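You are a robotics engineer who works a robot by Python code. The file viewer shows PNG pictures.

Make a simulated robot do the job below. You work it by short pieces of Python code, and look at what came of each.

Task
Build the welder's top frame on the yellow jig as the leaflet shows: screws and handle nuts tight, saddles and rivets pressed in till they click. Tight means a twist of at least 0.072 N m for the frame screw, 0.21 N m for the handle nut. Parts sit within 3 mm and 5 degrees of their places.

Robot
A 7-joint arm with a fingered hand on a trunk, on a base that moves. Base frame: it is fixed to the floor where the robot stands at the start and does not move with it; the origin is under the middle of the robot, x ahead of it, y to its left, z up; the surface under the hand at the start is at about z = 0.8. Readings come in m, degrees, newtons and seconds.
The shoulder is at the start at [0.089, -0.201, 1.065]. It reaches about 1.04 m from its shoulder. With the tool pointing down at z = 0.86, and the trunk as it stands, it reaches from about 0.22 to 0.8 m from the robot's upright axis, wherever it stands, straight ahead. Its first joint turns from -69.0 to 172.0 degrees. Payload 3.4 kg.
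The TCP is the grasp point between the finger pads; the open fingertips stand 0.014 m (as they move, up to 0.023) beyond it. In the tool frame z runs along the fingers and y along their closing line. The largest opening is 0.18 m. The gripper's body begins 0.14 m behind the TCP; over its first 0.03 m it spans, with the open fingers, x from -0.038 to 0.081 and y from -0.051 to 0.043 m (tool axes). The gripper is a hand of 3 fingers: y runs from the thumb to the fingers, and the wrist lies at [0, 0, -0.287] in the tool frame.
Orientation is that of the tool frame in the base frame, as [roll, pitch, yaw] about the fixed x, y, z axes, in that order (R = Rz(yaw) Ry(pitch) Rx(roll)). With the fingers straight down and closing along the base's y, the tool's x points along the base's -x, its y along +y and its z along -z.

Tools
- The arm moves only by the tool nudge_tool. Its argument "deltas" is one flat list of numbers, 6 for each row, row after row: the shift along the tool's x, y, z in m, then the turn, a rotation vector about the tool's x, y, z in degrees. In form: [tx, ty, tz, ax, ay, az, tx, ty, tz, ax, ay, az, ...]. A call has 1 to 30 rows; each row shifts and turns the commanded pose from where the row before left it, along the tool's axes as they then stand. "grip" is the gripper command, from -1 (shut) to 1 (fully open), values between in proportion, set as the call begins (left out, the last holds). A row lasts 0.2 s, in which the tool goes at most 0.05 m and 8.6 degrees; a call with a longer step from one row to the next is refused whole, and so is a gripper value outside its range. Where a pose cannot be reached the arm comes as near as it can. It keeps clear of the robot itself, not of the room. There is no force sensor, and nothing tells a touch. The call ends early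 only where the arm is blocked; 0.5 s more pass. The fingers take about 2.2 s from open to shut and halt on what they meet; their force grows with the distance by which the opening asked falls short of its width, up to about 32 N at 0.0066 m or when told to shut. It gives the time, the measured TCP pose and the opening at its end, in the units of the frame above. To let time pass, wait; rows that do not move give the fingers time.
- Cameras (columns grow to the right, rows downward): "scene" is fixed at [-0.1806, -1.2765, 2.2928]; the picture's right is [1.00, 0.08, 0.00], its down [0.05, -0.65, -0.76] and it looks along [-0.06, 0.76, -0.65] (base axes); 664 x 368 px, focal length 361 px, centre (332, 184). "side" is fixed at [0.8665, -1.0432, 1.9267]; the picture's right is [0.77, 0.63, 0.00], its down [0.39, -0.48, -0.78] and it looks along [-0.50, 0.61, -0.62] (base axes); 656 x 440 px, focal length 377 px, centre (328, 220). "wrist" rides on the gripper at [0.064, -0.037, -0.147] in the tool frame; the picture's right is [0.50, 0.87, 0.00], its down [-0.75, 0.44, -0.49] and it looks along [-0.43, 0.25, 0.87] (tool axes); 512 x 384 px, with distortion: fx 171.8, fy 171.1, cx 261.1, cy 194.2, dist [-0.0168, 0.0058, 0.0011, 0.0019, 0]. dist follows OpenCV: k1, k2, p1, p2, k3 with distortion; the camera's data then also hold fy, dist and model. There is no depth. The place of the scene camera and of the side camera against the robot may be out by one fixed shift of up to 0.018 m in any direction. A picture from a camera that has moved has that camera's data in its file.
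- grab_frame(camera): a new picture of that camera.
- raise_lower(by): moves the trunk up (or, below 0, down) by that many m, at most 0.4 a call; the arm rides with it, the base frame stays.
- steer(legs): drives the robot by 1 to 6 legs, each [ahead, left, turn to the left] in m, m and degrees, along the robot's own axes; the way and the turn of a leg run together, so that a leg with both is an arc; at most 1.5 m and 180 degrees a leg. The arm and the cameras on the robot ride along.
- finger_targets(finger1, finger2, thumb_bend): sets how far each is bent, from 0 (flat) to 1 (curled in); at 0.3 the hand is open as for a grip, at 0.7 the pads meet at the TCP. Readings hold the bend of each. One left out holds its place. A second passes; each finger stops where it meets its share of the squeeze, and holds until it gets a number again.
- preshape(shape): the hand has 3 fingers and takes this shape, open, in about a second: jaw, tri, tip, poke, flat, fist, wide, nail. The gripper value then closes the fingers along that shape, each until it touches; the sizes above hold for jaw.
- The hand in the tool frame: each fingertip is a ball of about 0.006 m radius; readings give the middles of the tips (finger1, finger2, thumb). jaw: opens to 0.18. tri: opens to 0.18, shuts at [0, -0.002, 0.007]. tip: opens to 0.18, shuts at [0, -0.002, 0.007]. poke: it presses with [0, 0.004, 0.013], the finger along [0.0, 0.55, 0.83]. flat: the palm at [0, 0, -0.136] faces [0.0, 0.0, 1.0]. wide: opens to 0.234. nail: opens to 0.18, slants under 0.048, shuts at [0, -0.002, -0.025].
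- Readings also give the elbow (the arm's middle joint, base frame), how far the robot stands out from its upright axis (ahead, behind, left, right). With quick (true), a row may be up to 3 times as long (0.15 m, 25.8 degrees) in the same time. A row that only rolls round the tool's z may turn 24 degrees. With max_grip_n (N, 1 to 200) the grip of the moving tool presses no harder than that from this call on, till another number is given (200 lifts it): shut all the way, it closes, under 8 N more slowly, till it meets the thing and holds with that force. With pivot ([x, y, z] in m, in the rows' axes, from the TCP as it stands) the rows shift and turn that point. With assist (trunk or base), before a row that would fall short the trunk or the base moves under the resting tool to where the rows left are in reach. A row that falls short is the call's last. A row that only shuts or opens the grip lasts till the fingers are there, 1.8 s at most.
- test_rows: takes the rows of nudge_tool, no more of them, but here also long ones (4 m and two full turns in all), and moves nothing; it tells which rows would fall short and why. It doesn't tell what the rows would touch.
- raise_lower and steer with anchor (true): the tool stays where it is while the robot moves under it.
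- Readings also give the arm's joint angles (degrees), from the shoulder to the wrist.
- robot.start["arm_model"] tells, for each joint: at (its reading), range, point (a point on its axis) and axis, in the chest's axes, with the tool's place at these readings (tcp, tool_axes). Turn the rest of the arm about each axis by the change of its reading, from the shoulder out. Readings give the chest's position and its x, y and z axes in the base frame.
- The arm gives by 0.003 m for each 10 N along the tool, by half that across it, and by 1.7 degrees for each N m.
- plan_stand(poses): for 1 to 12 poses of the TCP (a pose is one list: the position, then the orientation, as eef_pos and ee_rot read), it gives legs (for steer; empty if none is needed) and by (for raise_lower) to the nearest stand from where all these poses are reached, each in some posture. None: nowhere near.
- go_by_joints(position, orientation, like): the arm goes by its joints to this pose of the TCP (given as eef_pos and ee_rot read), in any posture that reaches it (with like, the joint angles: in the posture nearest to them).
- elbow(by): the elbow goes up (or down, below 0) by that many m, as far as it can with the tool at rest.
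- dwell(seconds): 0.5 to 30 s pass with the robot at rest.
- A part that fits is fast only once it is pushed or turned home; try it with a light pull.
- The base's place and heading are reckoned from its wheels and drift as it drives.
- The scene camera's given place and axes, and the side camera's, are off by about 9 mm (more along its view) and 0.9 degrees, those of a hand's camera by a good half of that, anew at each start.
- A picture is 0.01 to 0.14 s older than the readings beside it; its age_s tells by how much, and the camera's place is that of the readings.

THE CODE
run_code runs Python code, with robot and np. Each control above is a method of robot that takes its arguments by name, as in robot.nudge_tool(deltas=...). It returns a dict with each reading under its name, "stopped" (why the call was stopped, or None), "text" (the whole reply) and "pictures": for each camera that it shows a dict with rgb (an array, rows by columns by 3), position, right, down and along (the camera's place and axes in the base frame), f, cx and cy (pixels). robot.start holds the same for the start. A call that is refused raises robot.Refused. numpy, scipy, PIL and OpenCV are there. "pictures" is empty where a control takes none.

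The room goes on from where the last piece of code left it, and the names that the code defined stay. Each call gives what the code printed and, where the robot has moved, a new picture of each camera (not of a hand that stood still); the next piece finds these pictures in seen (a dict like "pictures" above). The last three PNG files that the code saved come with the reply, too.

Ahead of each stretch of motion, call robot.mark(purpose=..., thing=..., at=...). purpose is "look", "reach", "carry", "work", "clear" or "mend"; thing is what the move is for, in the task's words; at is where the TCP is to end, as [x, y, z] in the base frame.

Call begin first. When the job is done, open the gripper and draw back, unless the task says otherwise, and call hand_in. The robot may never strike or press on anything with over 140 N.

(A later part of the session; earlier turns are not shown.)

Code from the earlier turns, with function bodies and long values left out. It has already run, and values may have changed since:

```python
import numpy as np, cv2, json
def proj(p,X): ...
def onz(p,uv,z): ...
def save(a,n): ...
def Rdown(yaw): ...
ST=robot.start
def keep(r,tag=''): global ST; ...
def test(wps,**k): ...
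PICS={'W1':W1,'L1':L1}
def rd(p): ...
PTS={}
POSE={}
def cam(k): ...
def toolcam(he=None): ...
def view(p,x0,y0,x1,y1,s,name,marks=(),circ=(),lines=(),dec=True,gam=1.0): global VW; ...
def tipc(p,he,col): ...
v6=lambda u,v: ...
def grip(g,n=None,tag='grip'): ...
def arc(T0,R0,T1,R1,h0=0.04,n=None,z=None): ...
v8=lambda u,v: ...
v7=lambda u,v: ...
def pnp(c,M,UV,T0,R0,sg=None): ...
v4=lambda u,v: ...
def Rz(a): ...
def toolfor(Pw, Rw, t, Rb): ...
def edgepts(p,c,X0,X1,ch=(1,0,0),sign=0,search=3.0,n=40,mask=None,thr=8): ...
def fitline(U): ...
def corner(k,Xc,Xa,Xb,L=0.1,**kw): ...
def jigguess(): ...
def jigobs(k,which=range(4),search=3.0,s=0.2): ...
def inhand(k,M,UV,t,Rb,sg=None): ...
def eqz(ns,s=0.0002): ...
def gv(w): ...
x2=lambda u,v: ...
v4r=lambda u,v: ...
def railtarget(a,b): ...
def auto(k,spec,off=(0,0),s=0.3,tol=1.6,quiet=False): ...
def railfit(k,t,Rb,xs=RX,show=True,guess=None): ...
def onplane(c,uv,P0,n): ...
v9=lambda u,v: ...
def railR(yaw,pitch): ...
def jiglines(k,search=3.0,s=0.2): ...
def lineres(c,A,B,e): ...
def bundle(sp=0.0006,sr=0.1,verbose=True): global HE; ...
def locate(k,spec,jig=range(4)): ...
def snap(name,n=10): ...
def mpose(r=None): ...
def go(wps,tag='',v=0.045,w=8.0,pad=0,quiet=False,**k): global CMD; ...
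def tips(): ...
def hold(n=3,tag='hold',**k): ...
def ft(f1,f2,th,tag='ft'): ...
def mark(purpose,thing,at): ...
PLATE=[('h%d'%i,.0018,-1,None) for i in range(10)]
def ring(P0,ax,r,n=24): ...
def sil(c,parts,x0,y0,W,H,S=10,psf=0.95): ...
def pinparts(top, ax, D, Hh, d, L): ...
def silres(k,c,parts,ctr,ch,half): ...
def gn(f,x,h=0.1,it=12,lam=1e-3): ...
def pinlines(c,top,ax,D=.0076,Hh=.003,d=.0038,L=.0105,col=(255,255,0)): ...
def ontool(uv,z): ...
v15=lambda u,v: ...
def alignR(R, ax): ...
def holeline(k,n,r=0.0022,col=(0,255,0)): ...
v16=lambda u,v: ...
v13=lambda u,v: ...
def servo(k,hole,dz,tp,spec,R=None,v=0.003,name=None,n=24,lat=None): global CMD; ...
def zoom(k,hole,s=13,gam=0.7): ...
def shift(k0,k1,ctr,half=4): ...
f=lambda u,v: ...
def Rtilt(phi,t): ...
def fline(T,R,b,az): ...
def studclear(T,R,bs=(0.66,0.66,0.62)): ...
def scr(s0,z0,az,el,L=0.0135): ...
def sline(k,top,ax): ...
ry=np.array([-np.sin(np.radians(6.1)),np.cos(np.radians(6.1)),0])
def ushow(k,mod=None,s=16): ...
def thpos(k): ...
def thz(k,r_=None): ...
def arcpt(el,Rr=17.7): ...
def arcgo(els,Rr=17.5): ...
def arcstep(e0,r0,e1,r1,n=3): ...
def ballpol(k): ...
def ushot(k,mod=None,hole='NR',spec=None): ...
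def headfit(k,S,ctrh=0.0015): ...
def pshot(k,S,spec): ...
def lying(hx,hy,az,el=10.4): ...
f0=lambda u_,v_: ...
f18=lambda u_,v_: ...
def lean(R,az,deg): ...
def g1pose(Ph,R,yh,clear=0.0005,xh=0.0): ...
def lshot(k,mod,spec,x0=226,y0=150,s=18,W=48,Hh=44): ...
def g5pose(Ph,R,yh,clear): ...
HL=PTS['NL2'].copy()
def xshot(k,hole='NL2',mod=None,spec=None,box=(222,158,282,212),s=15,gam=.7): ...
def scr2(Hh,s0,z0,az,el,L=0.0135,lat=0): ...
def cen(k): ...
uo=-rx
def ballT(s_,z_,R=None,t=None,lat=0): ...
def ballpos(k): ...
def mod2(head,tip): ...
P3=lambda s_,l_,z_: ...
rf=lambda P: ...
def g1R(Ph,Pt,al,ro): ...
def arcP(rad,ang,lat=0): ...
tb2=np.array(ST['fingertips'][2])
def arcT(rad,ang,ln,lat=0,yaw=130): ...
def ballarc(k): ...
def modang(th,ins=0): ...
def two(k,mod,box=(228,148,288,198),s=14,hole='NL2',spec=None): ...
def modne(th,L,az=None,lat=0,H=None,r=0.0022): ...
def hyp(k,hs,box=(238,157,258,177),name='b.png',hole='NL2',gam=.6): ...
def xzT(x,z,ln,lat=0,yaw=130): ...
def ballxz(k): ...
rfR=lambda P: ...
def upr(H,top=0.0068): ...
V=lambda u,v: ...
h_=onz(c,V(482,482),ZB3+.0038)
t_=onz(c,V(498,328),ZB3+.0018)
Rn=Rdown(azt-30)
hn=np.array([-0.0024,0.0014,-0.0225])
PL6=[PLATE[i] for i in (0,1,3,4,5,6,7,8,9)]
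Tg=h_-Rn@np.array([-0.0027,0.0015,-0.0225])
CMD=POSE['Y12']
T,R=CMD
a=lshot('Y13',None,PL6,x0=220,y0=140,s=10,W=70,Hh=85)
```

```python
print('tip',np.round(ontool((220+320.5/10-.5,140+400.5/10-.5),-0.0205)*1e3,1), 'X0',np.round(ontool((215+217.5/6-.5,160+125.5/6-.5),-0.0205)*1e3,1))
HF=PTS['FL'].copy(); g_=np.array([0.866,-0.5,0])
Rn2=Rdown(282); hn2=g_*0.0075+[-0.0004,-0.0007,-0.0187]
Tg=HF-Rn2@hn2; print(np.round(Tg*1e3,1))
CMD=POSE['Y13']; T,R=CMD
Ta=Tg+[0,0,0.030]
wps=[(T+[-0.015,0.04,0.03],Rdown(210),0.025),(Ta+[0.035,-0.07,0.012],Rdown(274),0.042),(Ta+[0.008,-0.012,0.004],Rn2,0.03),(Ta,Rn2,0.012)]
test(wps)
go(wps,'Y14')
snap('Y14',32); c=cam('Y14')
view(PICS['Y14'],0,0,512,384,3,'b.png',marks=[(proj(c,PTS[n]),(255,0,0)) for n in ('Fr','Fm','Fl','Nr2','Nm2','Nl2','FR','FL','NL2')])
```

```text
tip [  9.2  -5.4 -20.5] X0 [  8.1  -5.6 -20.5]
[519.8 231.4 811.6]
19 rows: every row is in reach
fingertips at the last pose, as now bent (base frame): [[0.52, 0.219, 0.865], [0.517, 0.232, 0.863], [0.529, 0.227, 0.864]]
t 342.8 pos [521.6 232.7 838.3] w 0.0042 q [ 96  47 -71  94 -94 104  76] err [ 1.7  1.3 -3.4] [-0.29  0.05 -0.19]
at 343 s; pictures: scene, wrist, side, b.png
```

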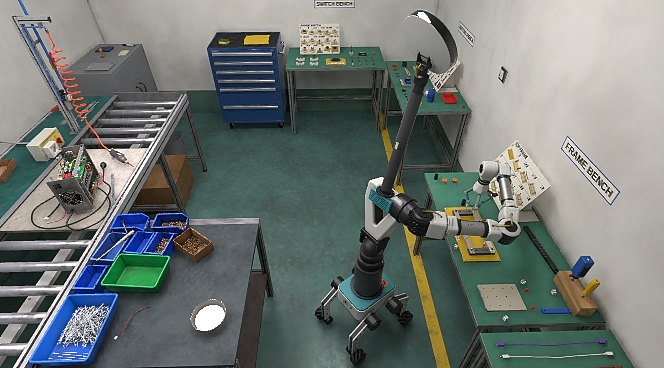

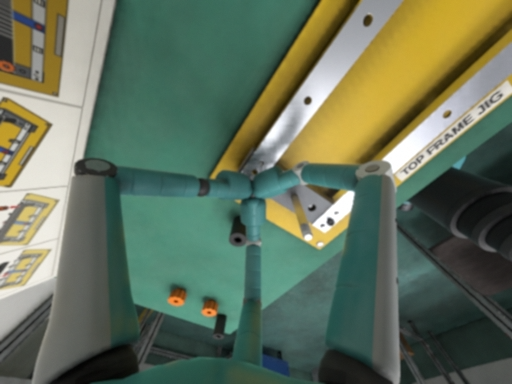

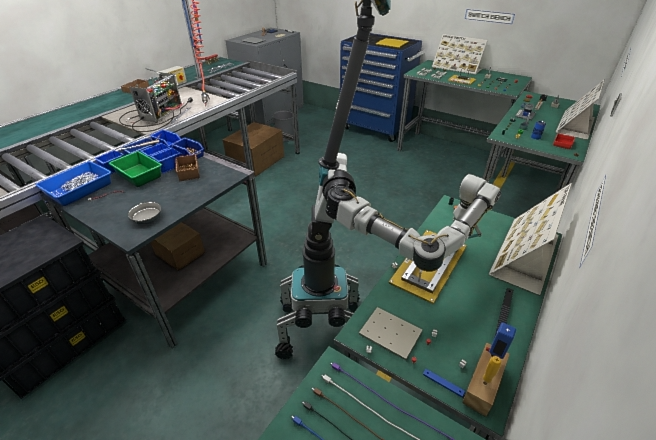

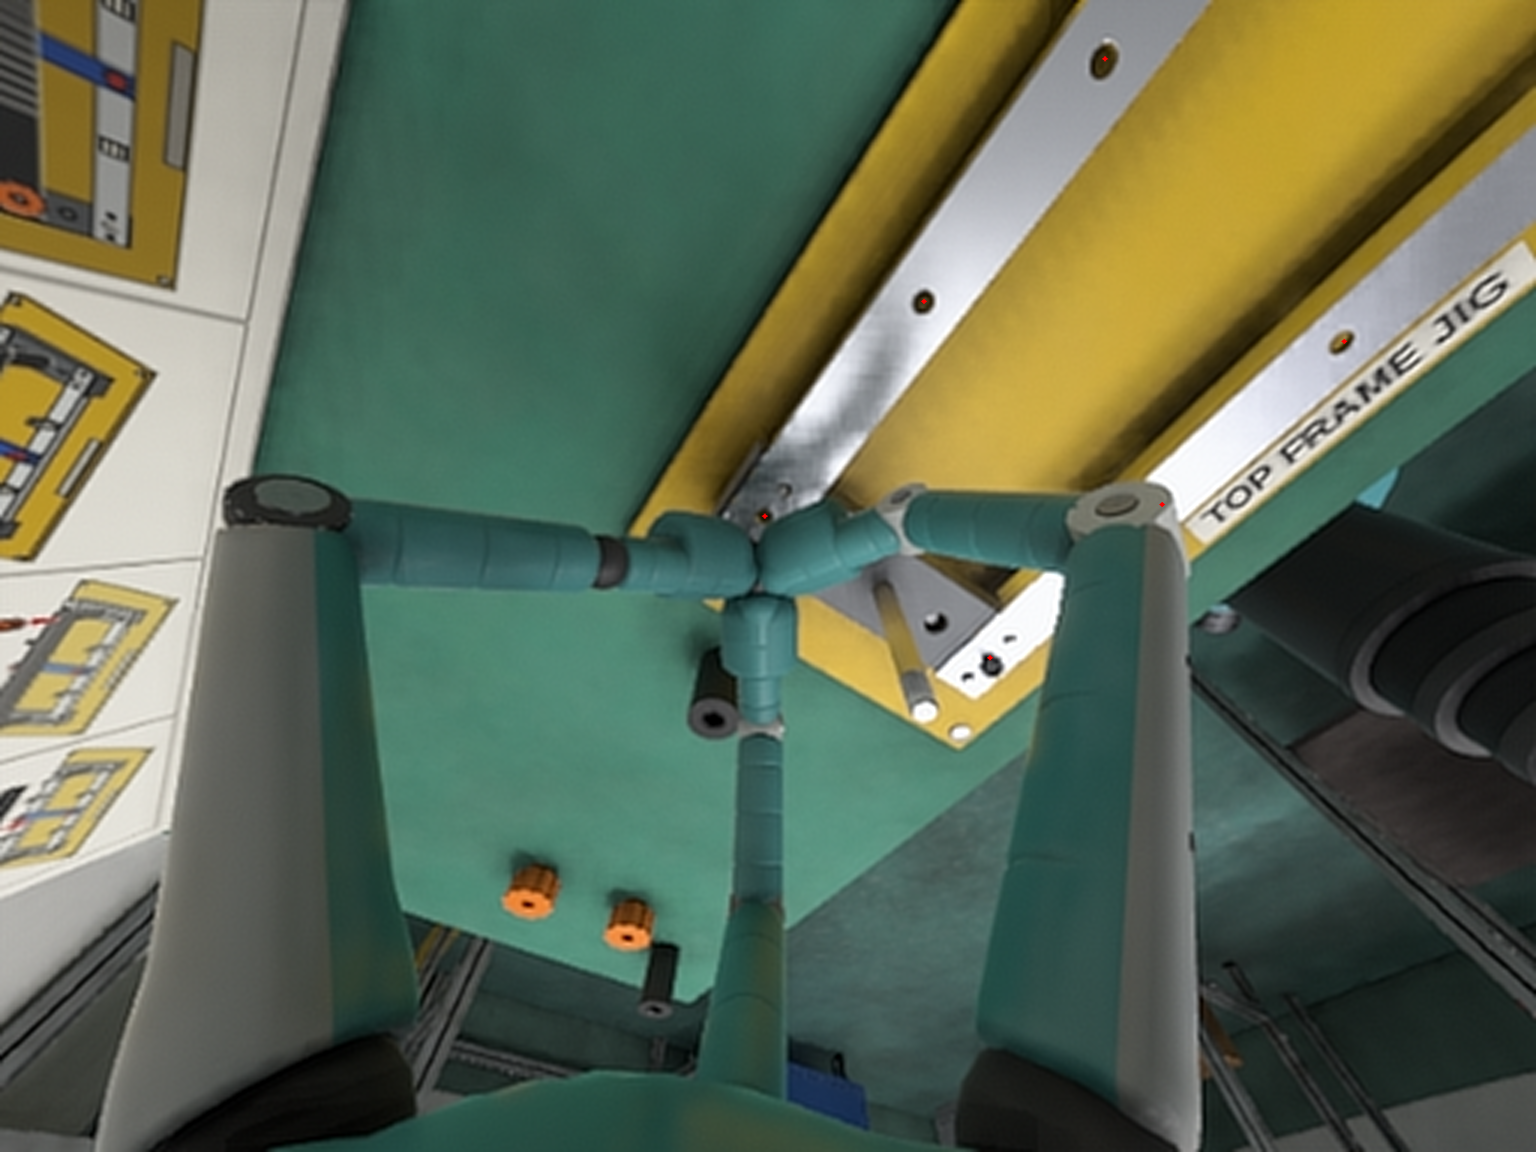

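```python
FSP=[(n,0.002,-1,[0,0,1]) for n in ('Fm','Fl','Nm2')]
locate('Y14',FSP+[('FL',0.002,-1,[0,0,1])])
HF=PTS['FL'].copy(); n_=np.array([0.5,0.866,0])
rfF=lambda P:np.round([(P-HF)@(-uo)*1e3,(P-HF)@ry*1e3,(P-HF)[2]*1e3],1)
print('tip',np.round(ontool((220+320.5/10-.5,140+400.5/10-.5),-0.0205)*1e3,1))
hn2=g_*0.0080-n_*0.0004+[0,0,-0.0187]
Tg=HF-Rn2@hn2; CMD=POSE['Y14']
go([(Tg+[0,0,0.012],Rn2,0.008),(Tg+[0,0,0.004],Rn2,0.004)],'Y15')
a=xshot('Y15',hole='FL',spec=FSP,box=(225,160,285,220),s=14); save(a,'a.png')
T,R=POSE['Y15']; d=R.T@(HF-T)*1e3; print('hole along,lat,z',np.round([d@g_,d@n_,d[2]],1))
for t in ST['fingertips']: print(rfF(T+R@np.array(t)))
```

```text
Fm [-0.5  0.9] ; Fl [-0.2  0.3] ; Nm2 [-0.7  0.6] ; FL [-0.2  0.2] ; 
JcLn-JcLf:28 JcLf-JcRf:32 JcRn-JcLn:9 
HE [ 0.95  9.27 -4.95] [ 0.248 -0.259  0.03 ] cost 464.0 2188 ('B', [-0.1, 6.5, 0.2], [0.05, -0.08, 0.11])
Y14 n 4 rms 0.07 d [ 0.1 -0.2  0.4] [-0.01  0.03  0.04] sd [0.2 0.2 0.2] [] lines [[0.0, 0.0], [-0.0, 0.1], [0.1, -0.0]]
tip [  9.2  -5.4 -20.5]
t 344.2 pos [520.7 232.5 817.3] w 0.0042 q [ 94  48 -72  95 -95 102  76] err [0.9 0.5 1.6] [-0.19  0.08 -0.19]
Y15 t 344.2 [[6.4, 4.1, -24.7], [-7.3, 4.2, -24.8], [-0.2, -6.7, -26.3]] dev [-0.8  0.2 -0.5] pose-cmd [-0.1  0.1  0.9] z 816.6 n 2
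hole along,lat,z [  8.2  -0.4 -13.8]
[-8.5 -0.3 10.9]
[-10.   13.3  11. ]
[ 1.6  7.3 12.5]
at 344 s; pictures: scene, wrist, side, a.png
```

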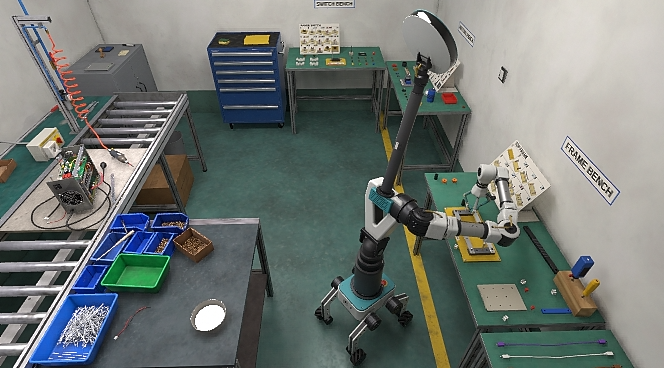

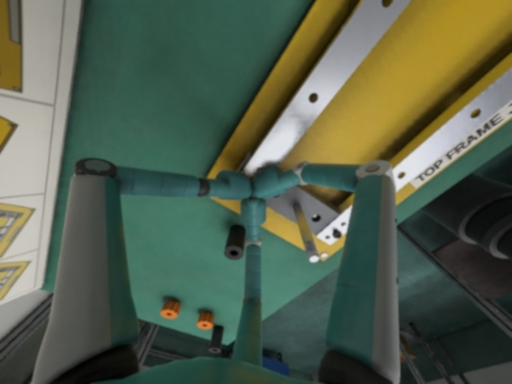

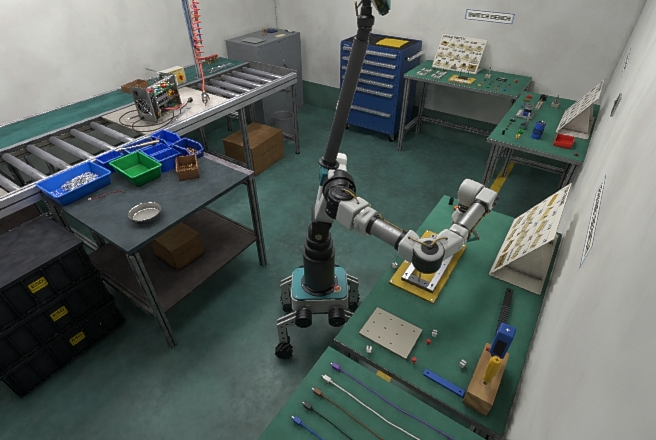

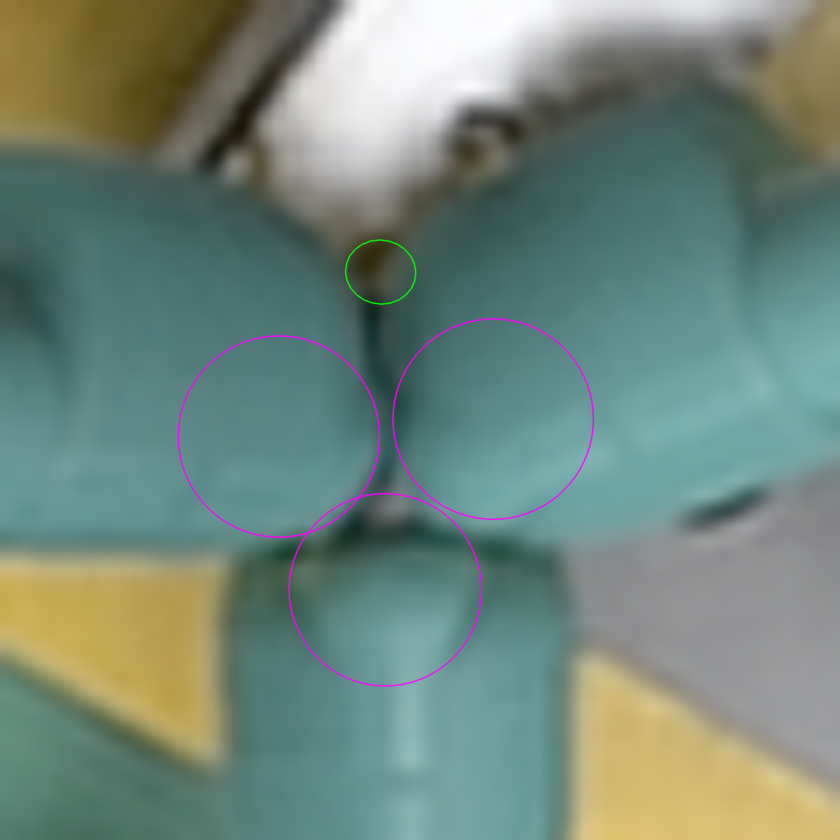

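```python
Rn3=lean(Rn2,222,7)
CMD=POSE['Y15']
Tg=HF+[0,0,0.0010]-Rn3@hn2
go([(Tg,Rn3,0.0015,2)],'Y16')
a=xshot('Y16',hole='FL',spec=FSP,box=(225,160,285,220),s=14); save(a,'a.png')
T,R=POSE['Y16']; d=R.T@(HF-T)*1e3; print('hole along,lat,z',np.round([d@g_,d@n_,d[2]],1))
for t in ST['fingertips']: print(rfF(T+R@np.array(t)))
```

```text
t 345.6 pos [521.  234.3 812.1] w 0.0049 q [ 93  51 -71 102 -99  98  78] err [-0.5  0.8 -0.7] [ 0.04 -0.01  0.13]
Y16 t 345.6 [[6.8, 4.0, -25.9], [-7.3, 4.2, -24.8], [-0.2, -6.7, -26.3]] dev [0.1 0.3 0.4] pose-cmd [0.1 0.1 0.5] z 813.3 n 1
hole along,lat,z [  8.   -0.  -17.2]
[-8.8 -1.3  7.8]
[-10.4  12.7   7.6]
[1.  6.7 9.8]
at 346 s; pictures: scene, wrist, side, a.png
```

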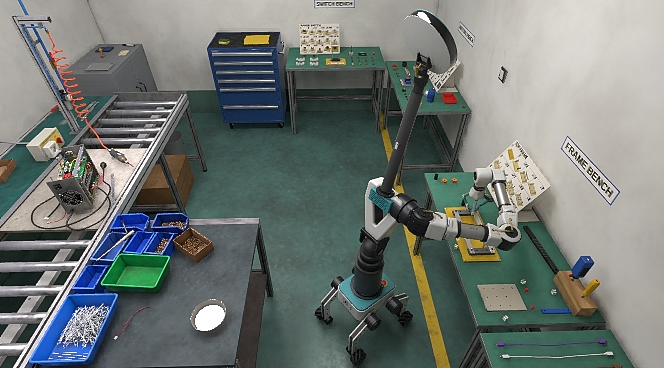

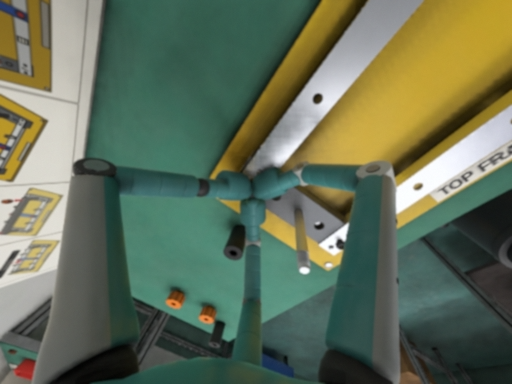

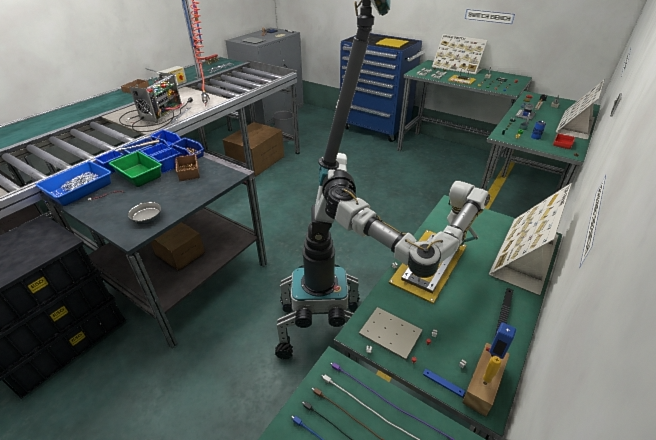

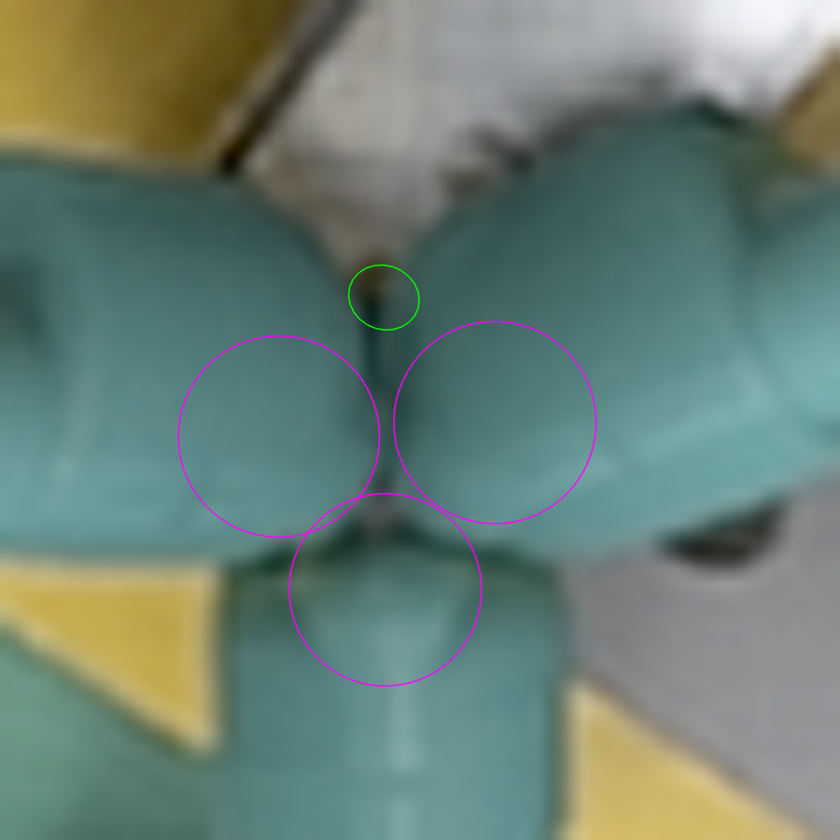

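```python
CMD=POSE['Y16']; T,R=CMD
go([(T+[0,0,-0.0009],Rn3,0.001)],'Y17')
grip(gv(0.013),5)
a=xshot('Y17',hole='FL',spec=FSP,box=(225,160,285,220),s=14); save(np.hstack([a,view(PICS['Y17'],225,160,285,220,14,None,gam=.6)]),'a.png')
T,R=POSE['Y17']; d=R.T@(HF-T)*1e3; print('hole along,lat,z',np.round([d@g_,d@n_,d[2]],1))
for t in ST['fingertips']: print(rfF(T+R@np.array(t)))
```

```text
t 346.0 pos [521.2 234.3 812.1] w 0.0049 q [ 93  51 -71 102 -99  98  78] err [-0.4  0.6 -0.3] [ 0.04 -0.01  0.13]
t 347.5 stop None pos [0.5229, 0.2274, 0.8108] rot [-174.1, 3.3, -77.9] w 0.0129 q [93.2, 50.9, -71.1, 101.7, -99.4, 97.7, 78.3] base [-0.0471, -0.0225, 42.2]
  tips [[0.0094, 0.0049, -0.0267], [-0.0101, 0.0064, -0.0253], [-0.0007, -0.0109, -0.0255]] err [ 1.3 -6.3 -1.6]
Y17 t 347.5 [[9.4, 4.9, -26.7], [-10.1, 6.4, -25.3], [-0.7, -10.9, -25.5]] dev [-0.3  0.   0.1] pose-cmd [ 0.3 -0.2 -1. ] z 811.4 n 1
hole along,lat,z [  7.7  -0.1 -19. ]
[-9.2 -4.2  6.5]
[-12.6  15.1   6.1]
[5.5 7.5 7.6]
at 347 s; pictures: scene, wrist, side, a.png
```

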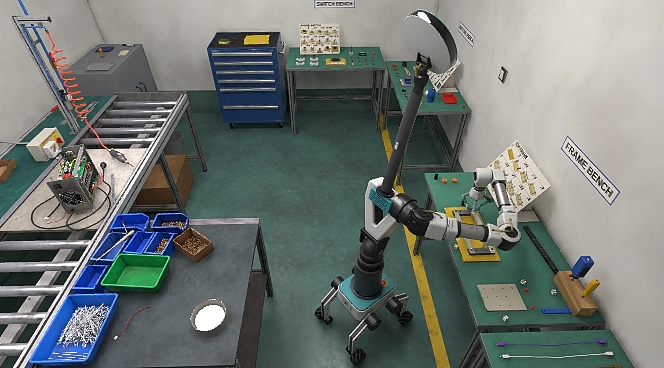

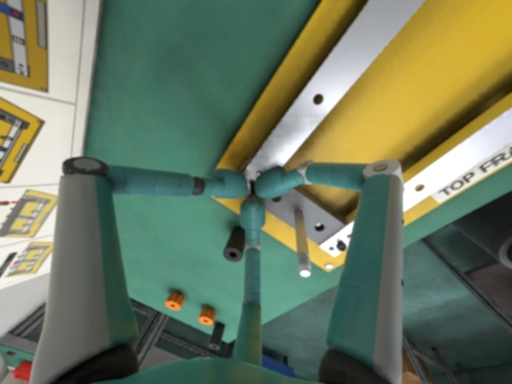

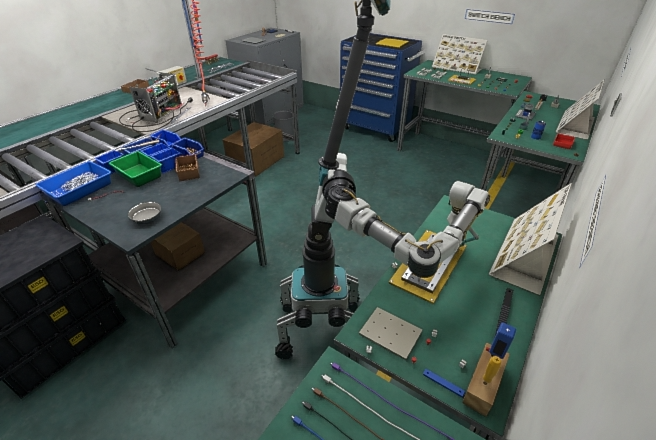

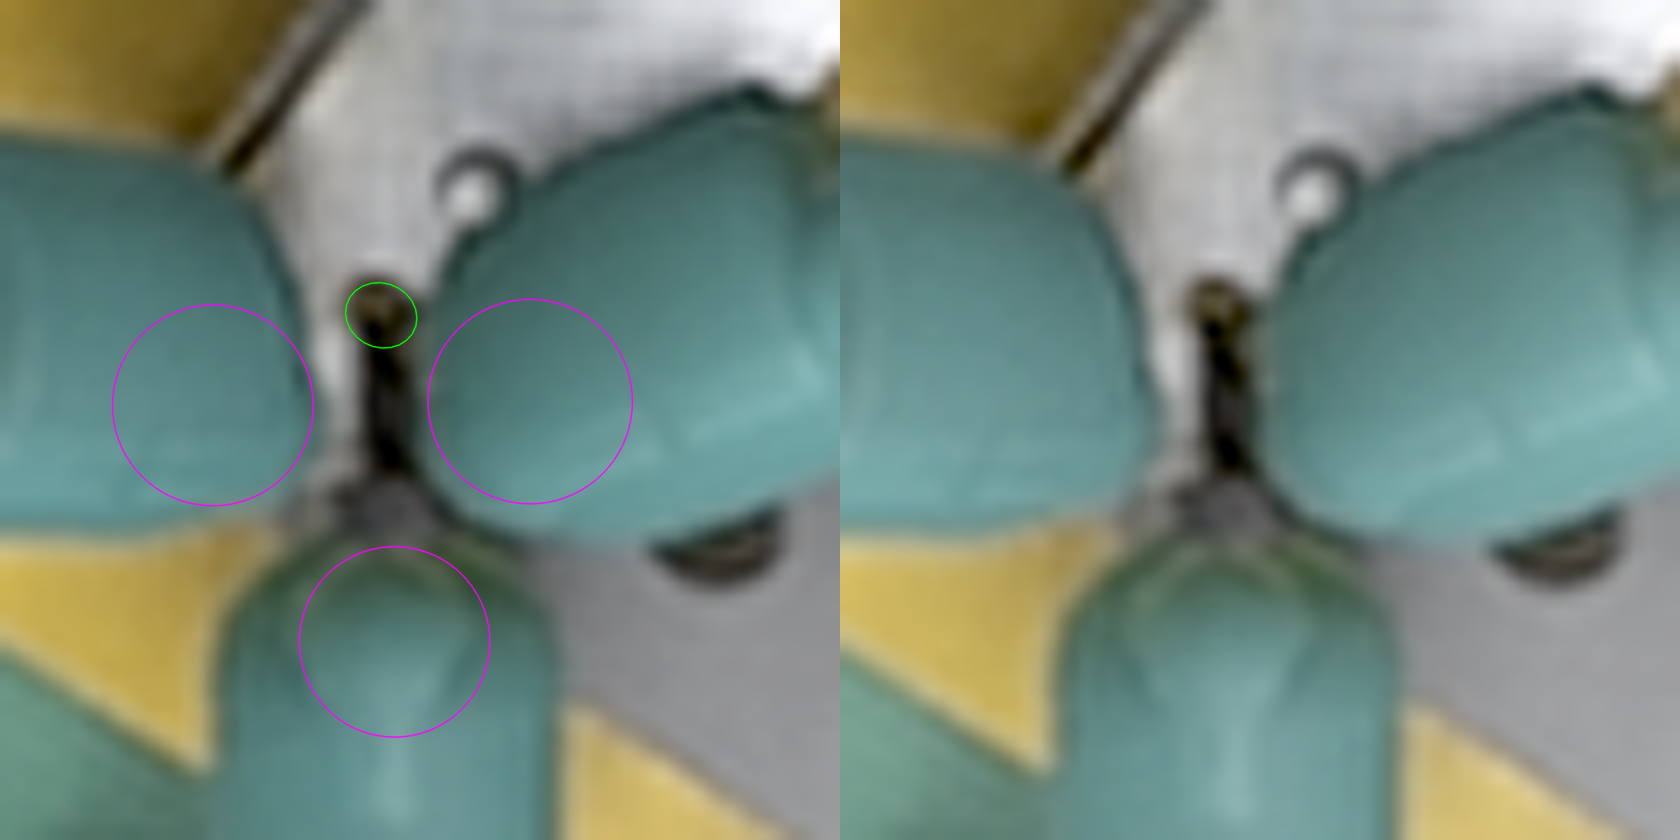

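```python
c=cam('Y17'); V=lambda u,v:np.array([225+(u+.5)/14-.5,160+(v+.5)/14-.5])
Ph=onz(c,V(393,508),HF[2]+.004); Pt=onz(c,V(378,315),HF[2]+.001); print(rfF(Ph),rfF(Pt),rfF(onz(c,V(376,310),HF[2])))
CMD=POSE['Y17']; T,R=CMD
mark('mend','frame screw',T+[0,0,0.052])
go([(T+[0,0,0.001],Rn3,0.0005),(T+[0,0,0.012],Rn3,0.004),(T+[0,0,0.052],Rn2,0.014,3)],'Y18',grip=gv(0.021),max_grip_n=8)
r=keep(robot.preshape(shape='jaw'),'jaw'); print(r['time'],tips())
a=xshot('Y18',hole='FL',mod=mod2(Ph,Pt),spec=FSP,box=(235,135,285,185),s=16); save(np.hstack([a,view(PICS['Y18'],235,135,285,185,16,None,gam=.8)]),'a.png')
```

```text
[-7.5  8.4  4. ] [ 0.3 -0.4  1. ] [ 0.4 -0.1  0. ]
t 349.7 pos [522.  234.2 862.8] w 0.0212 q [100  47 -73  94 -92 105  76] err [ 0.1  0.7 -0.6] [ 0.18 -0.25 -0.39]
350.6 [[83.9, 48.0, 6.7], [-83.0, 47.8, 6.3], [-0.6, -95.4, 7.6]]
Y18 t 350.6 [[83.9, 48.0, 6.7], [-83.0, 47.8, 6.3], [-0.6, -95.4, 7.6]] dev [-0.4 -0.3 -0. ] pose-cmd [-0.7 -0.2 -0.1] z 863.3 n 3
at 351 s; pictures: scene, wrist, side, a.png
```

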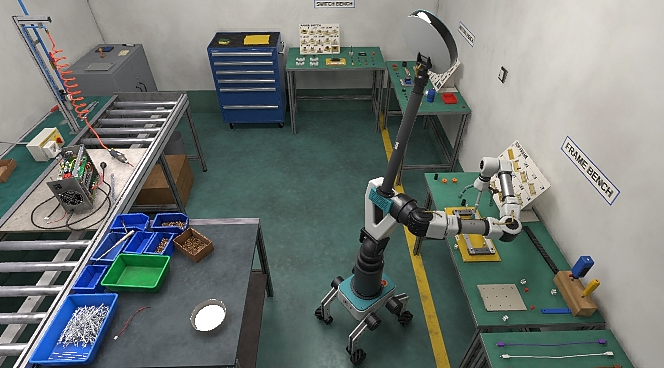

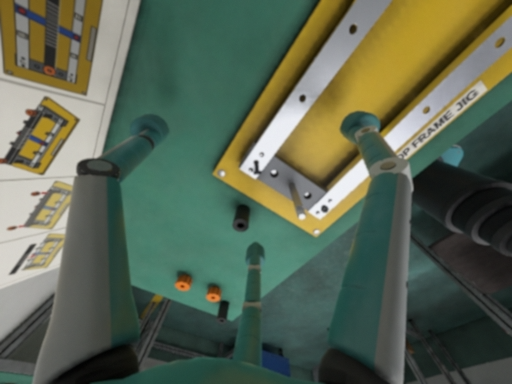

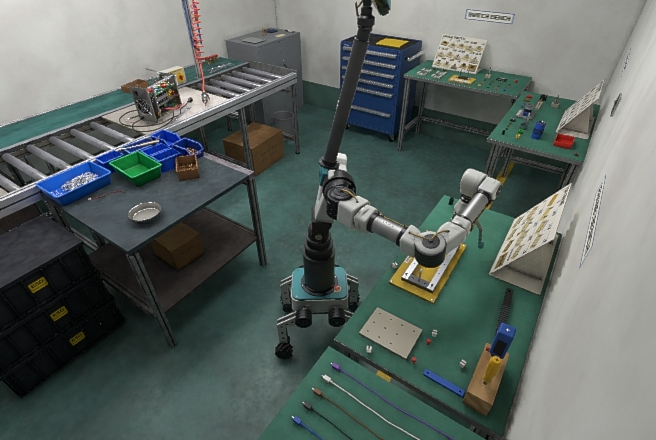

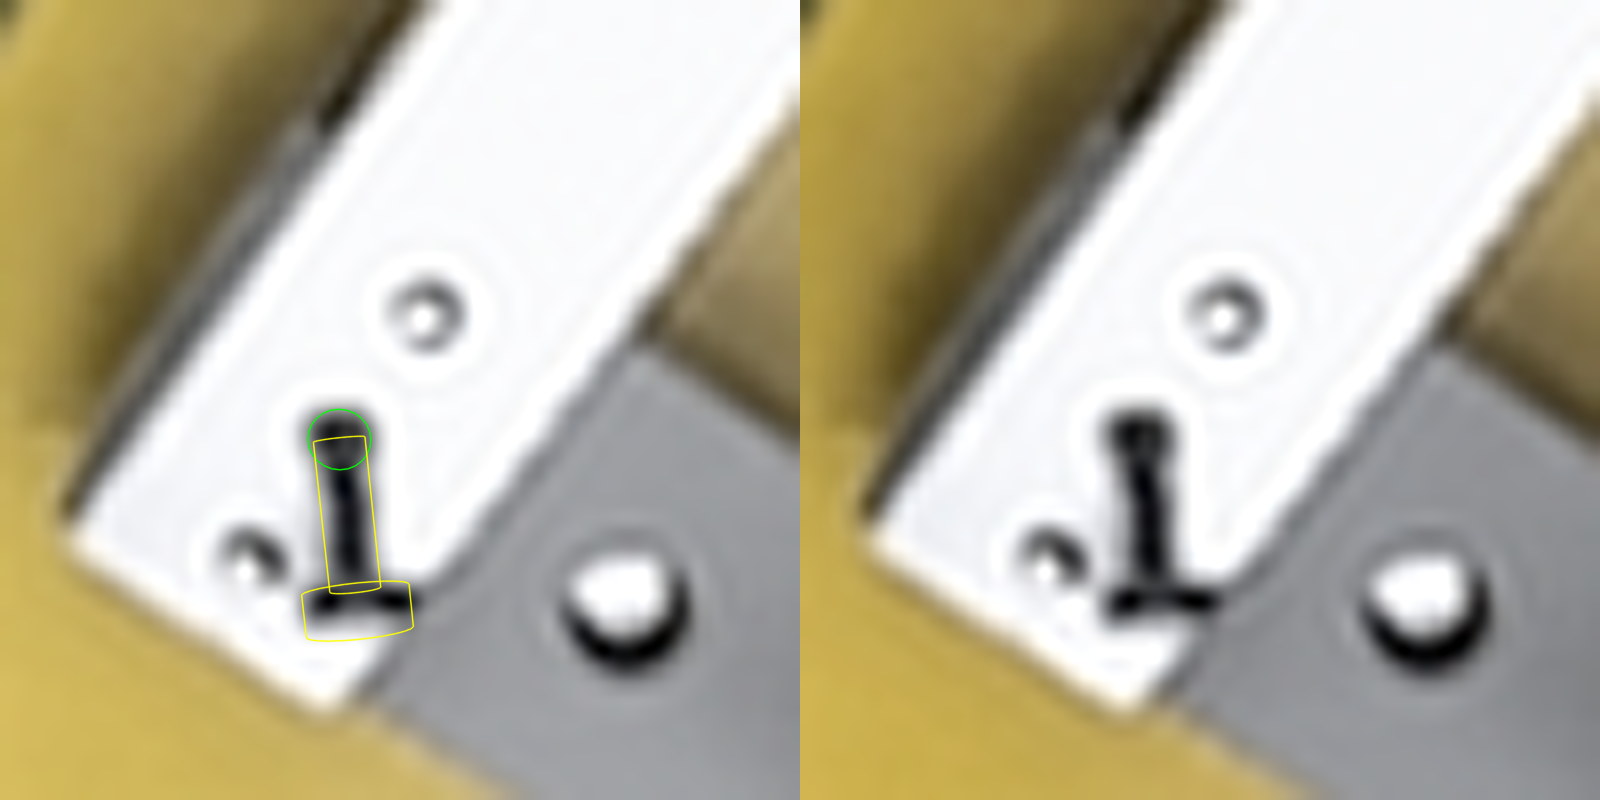

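```python
HL_near=HL.copy(); HL=HF.copy()
ah=(HF-Ph); ah[2]=0; ah/=np.linalg.norm(ah); azs=np.degrees(np.arctan2(ah[1],ah[0]))%360; print(azs)
O=HL+ah*0.0022+[0,0,-0.0004]; YW=azs-30; FI=1
def arcT(rad,ang,ln,lat=0,yaw=None):
    R=lean(Rdown(YW if yaw is None else yaw),azs+180,ln); return arcP(rad,ang,lat)-R@tb2,R
def xzT(x,z,ln,lat=0,yaw=None):
    R=lean(Rdown(YW if yaw is None else yaw),azs+180,ln); return HL+ah*x*1e-3+[0,0,z*1e-3]+np.cross([0,0,1],ah)*lat*1e-3-R@tb2,R
def ballarc(k):
    T,R=POSE[k]; P=T+R@tb2; d=(P-O)*1e3; x=-d@ah; l=d@np.cross([0,0,1],ah)
    print('ball rad %.1f ang %.1f lat %.1f x %.1f z %.1f'%(np.hypot(x,d[2]),np.degrees(np.arctan2(d[2],x)),l,2.2-x,(P-HL)[2]*1e3))
tb2=np.array([-0.011,0.0063,0.0072])
CMD=POSE['Y18']
A_=arcT(31,42,17)
print(np.round(A_[0]*1e3,1),np.array(studclear(*A_,(0.63,0.67,0.63))[1]))
go([(CMD[0],CMD[1]),(*A_,0.004,2)],'Y19',grip=gv(0.028),max_grip_n=8)
ft(0.63,0.672,0.63)
two('Y19',mod2(Ph,Pt),box=(225,150,285,200),hole='FL',spec=FSP); tb2=np.array(ST['fingertips'][1]); ballarc('Y19')
```

```text
317.9877121468045
[517.4 233.6 861.3] [36.7 38.9 68.1]
t 355.4 pos [517.8 235.  861.1] w 0.0278 q [116  39 -96  94 -92 104  78] err [ 0.4  1.4 -0.2] [ 0.15  0.15 -0.  ]
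t 356.2 None w 0.0233 bend [0.63, 0.67, 0.63] tips [[18.8, 10.7, 6.9], [-11.7, 7.3, 7.4], [-0.3, -21.8, 6.8]] err [ 0.2  1.3 -0. ]
Y19 t 356.2 [[18.8, 10.7, 6.9], [-11.7, 7.3, 7.4], [-0.3, -21.8, 6.8]] dev [-0.3 -0.7 -0. ] pose-cmd [-0.3  0.1  0.2] z 861.5 n 3
ball rad 31.8 ang 40.0 lat -0.7 x -22.1 z 20.0
at 356 s; pictures: scene, wrist, side, a.png
```

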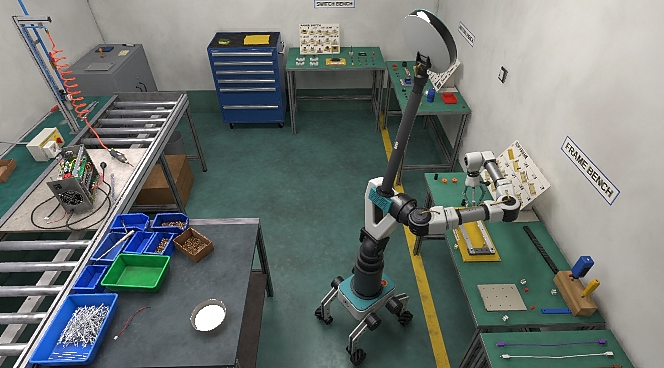

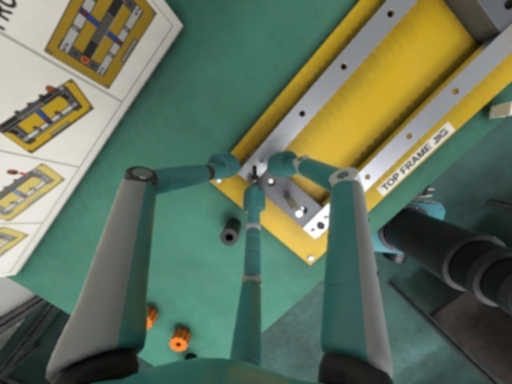

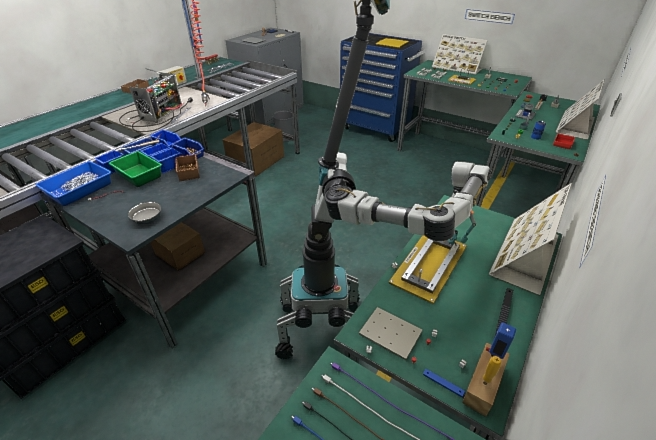

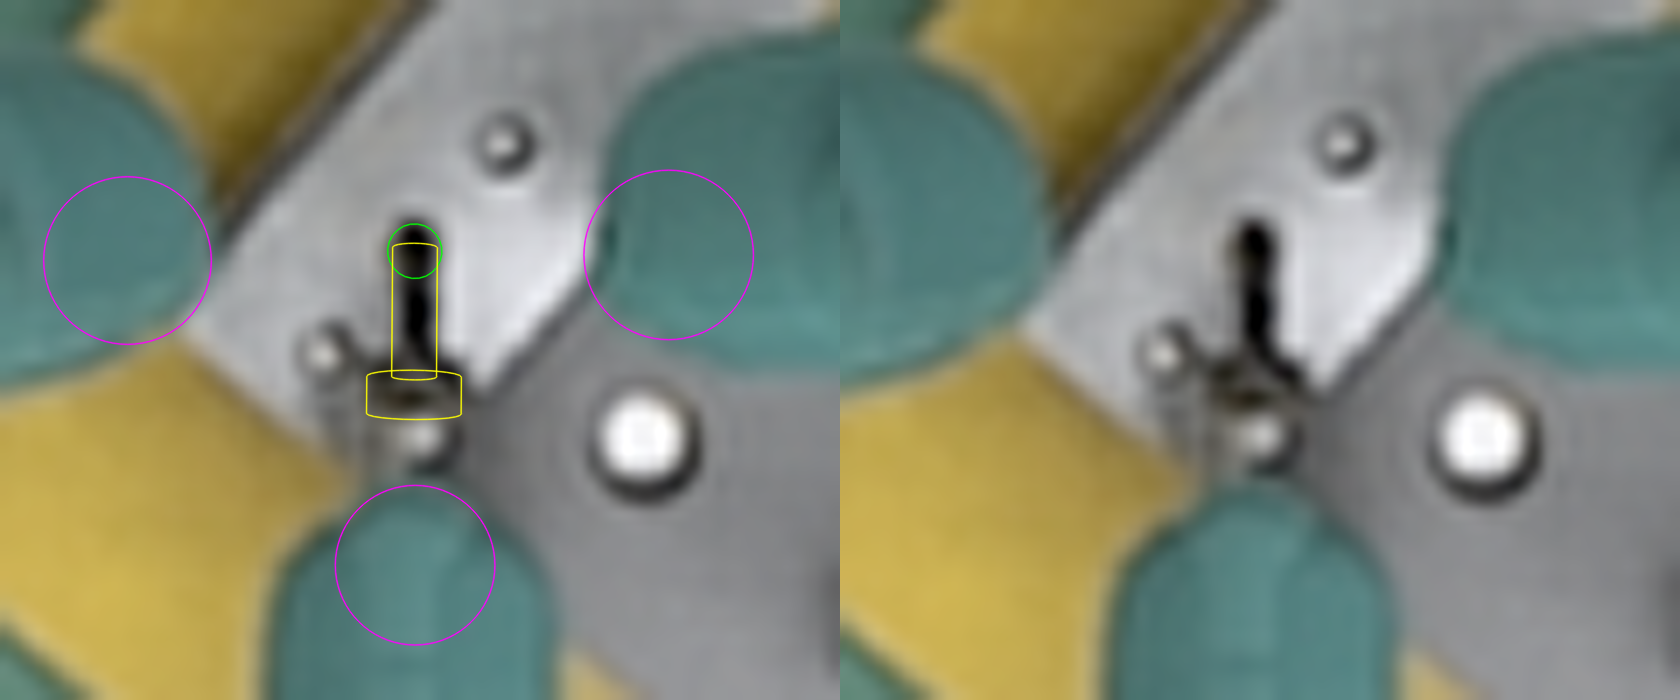

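```python
CMD=POSE['Y19']
go([(*arcT(26,21,17,lat=0.1),0.004),(*arcT(22.5,21.5,17,lat=0.1),0.002)],'Y20')
two('Y20',mod2(Ph,Pt),box=(230,152,275,192),s=18,hole='FL',spec=FSP); ballarc('Y20')
```

```text
t 357.7 pos [520.9 231.7 849.5] w 0.0233 q [116  39 -98  95 -92 103  78] err [ 0.8 -0.3  0.2] [ 0.07 -0.27 -0.  ]
Y20 t 357.7 [[18.8, 10.7, 6.9], [-11.7, 7.3, 7.4], [-0.3, -21.8, 6.8]] dev [-0.4 -0.3 -0.2] pose-cmd [ 0.1 -0.3  0.2] z 849.5 n 3
ball rad 22.2 ang 22.2 lat -0.0 x -18.4 z 8.0
at 358 s; pictures: scene, wrist, side, a.png
```

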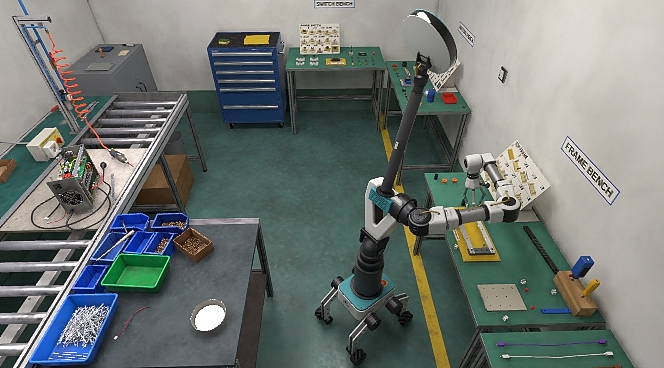

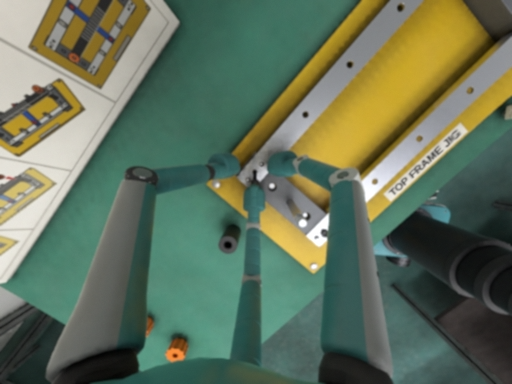

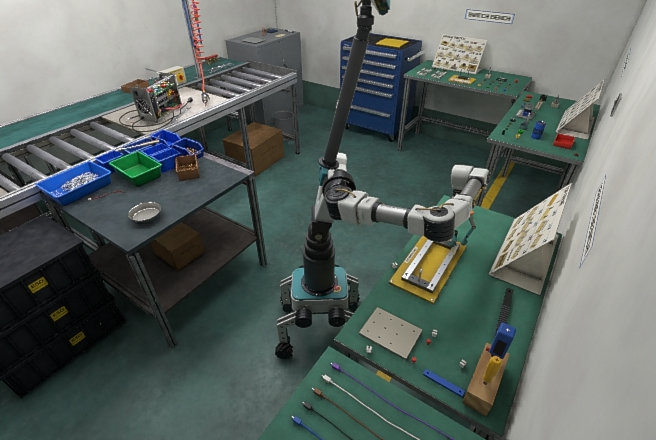

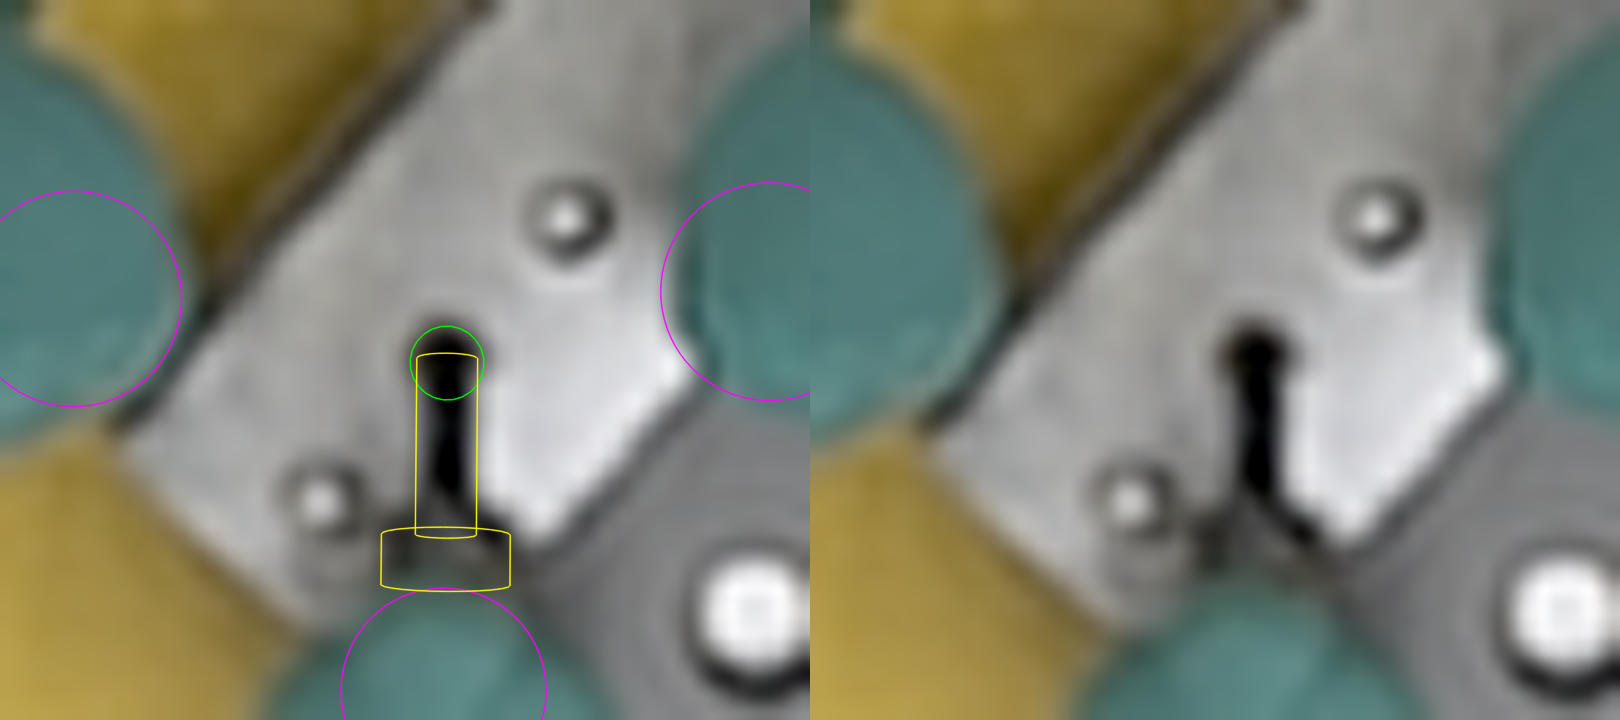

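```python
CMD=POSE['Y20']
go([(*arcT(18.7,26.5,17,lat=-0.3),0.0012)],'Y21')
two('Y21',modne(25,3.9),box=(230,152,275,192),s=18,hole='FL',spec=FSP); ballarc('Y21')
```

```text
t 359.0 pos [522.9 229.9 849.3] w 0.0233 q [116  40 -98  95 -92 103  77] err [-0.1  1.  -0.1] [ 0.04 -0.18 -0.03]
Y21 t 359.0 [[18.8, 10.7, 6.9], [-11.0, 6.5, 7.5], [-0.3, -21.8, 6.8]] dev [ 0.6 -0.  -0.6] pose-cmd [-0.2  1.1  0.1] z 849.5 n 3
ball rad 19.5 ang 25.7 lat 0.4 x -15.4 z 8.1
at 359 s; pictures: scene, wrist, side, a.png
```

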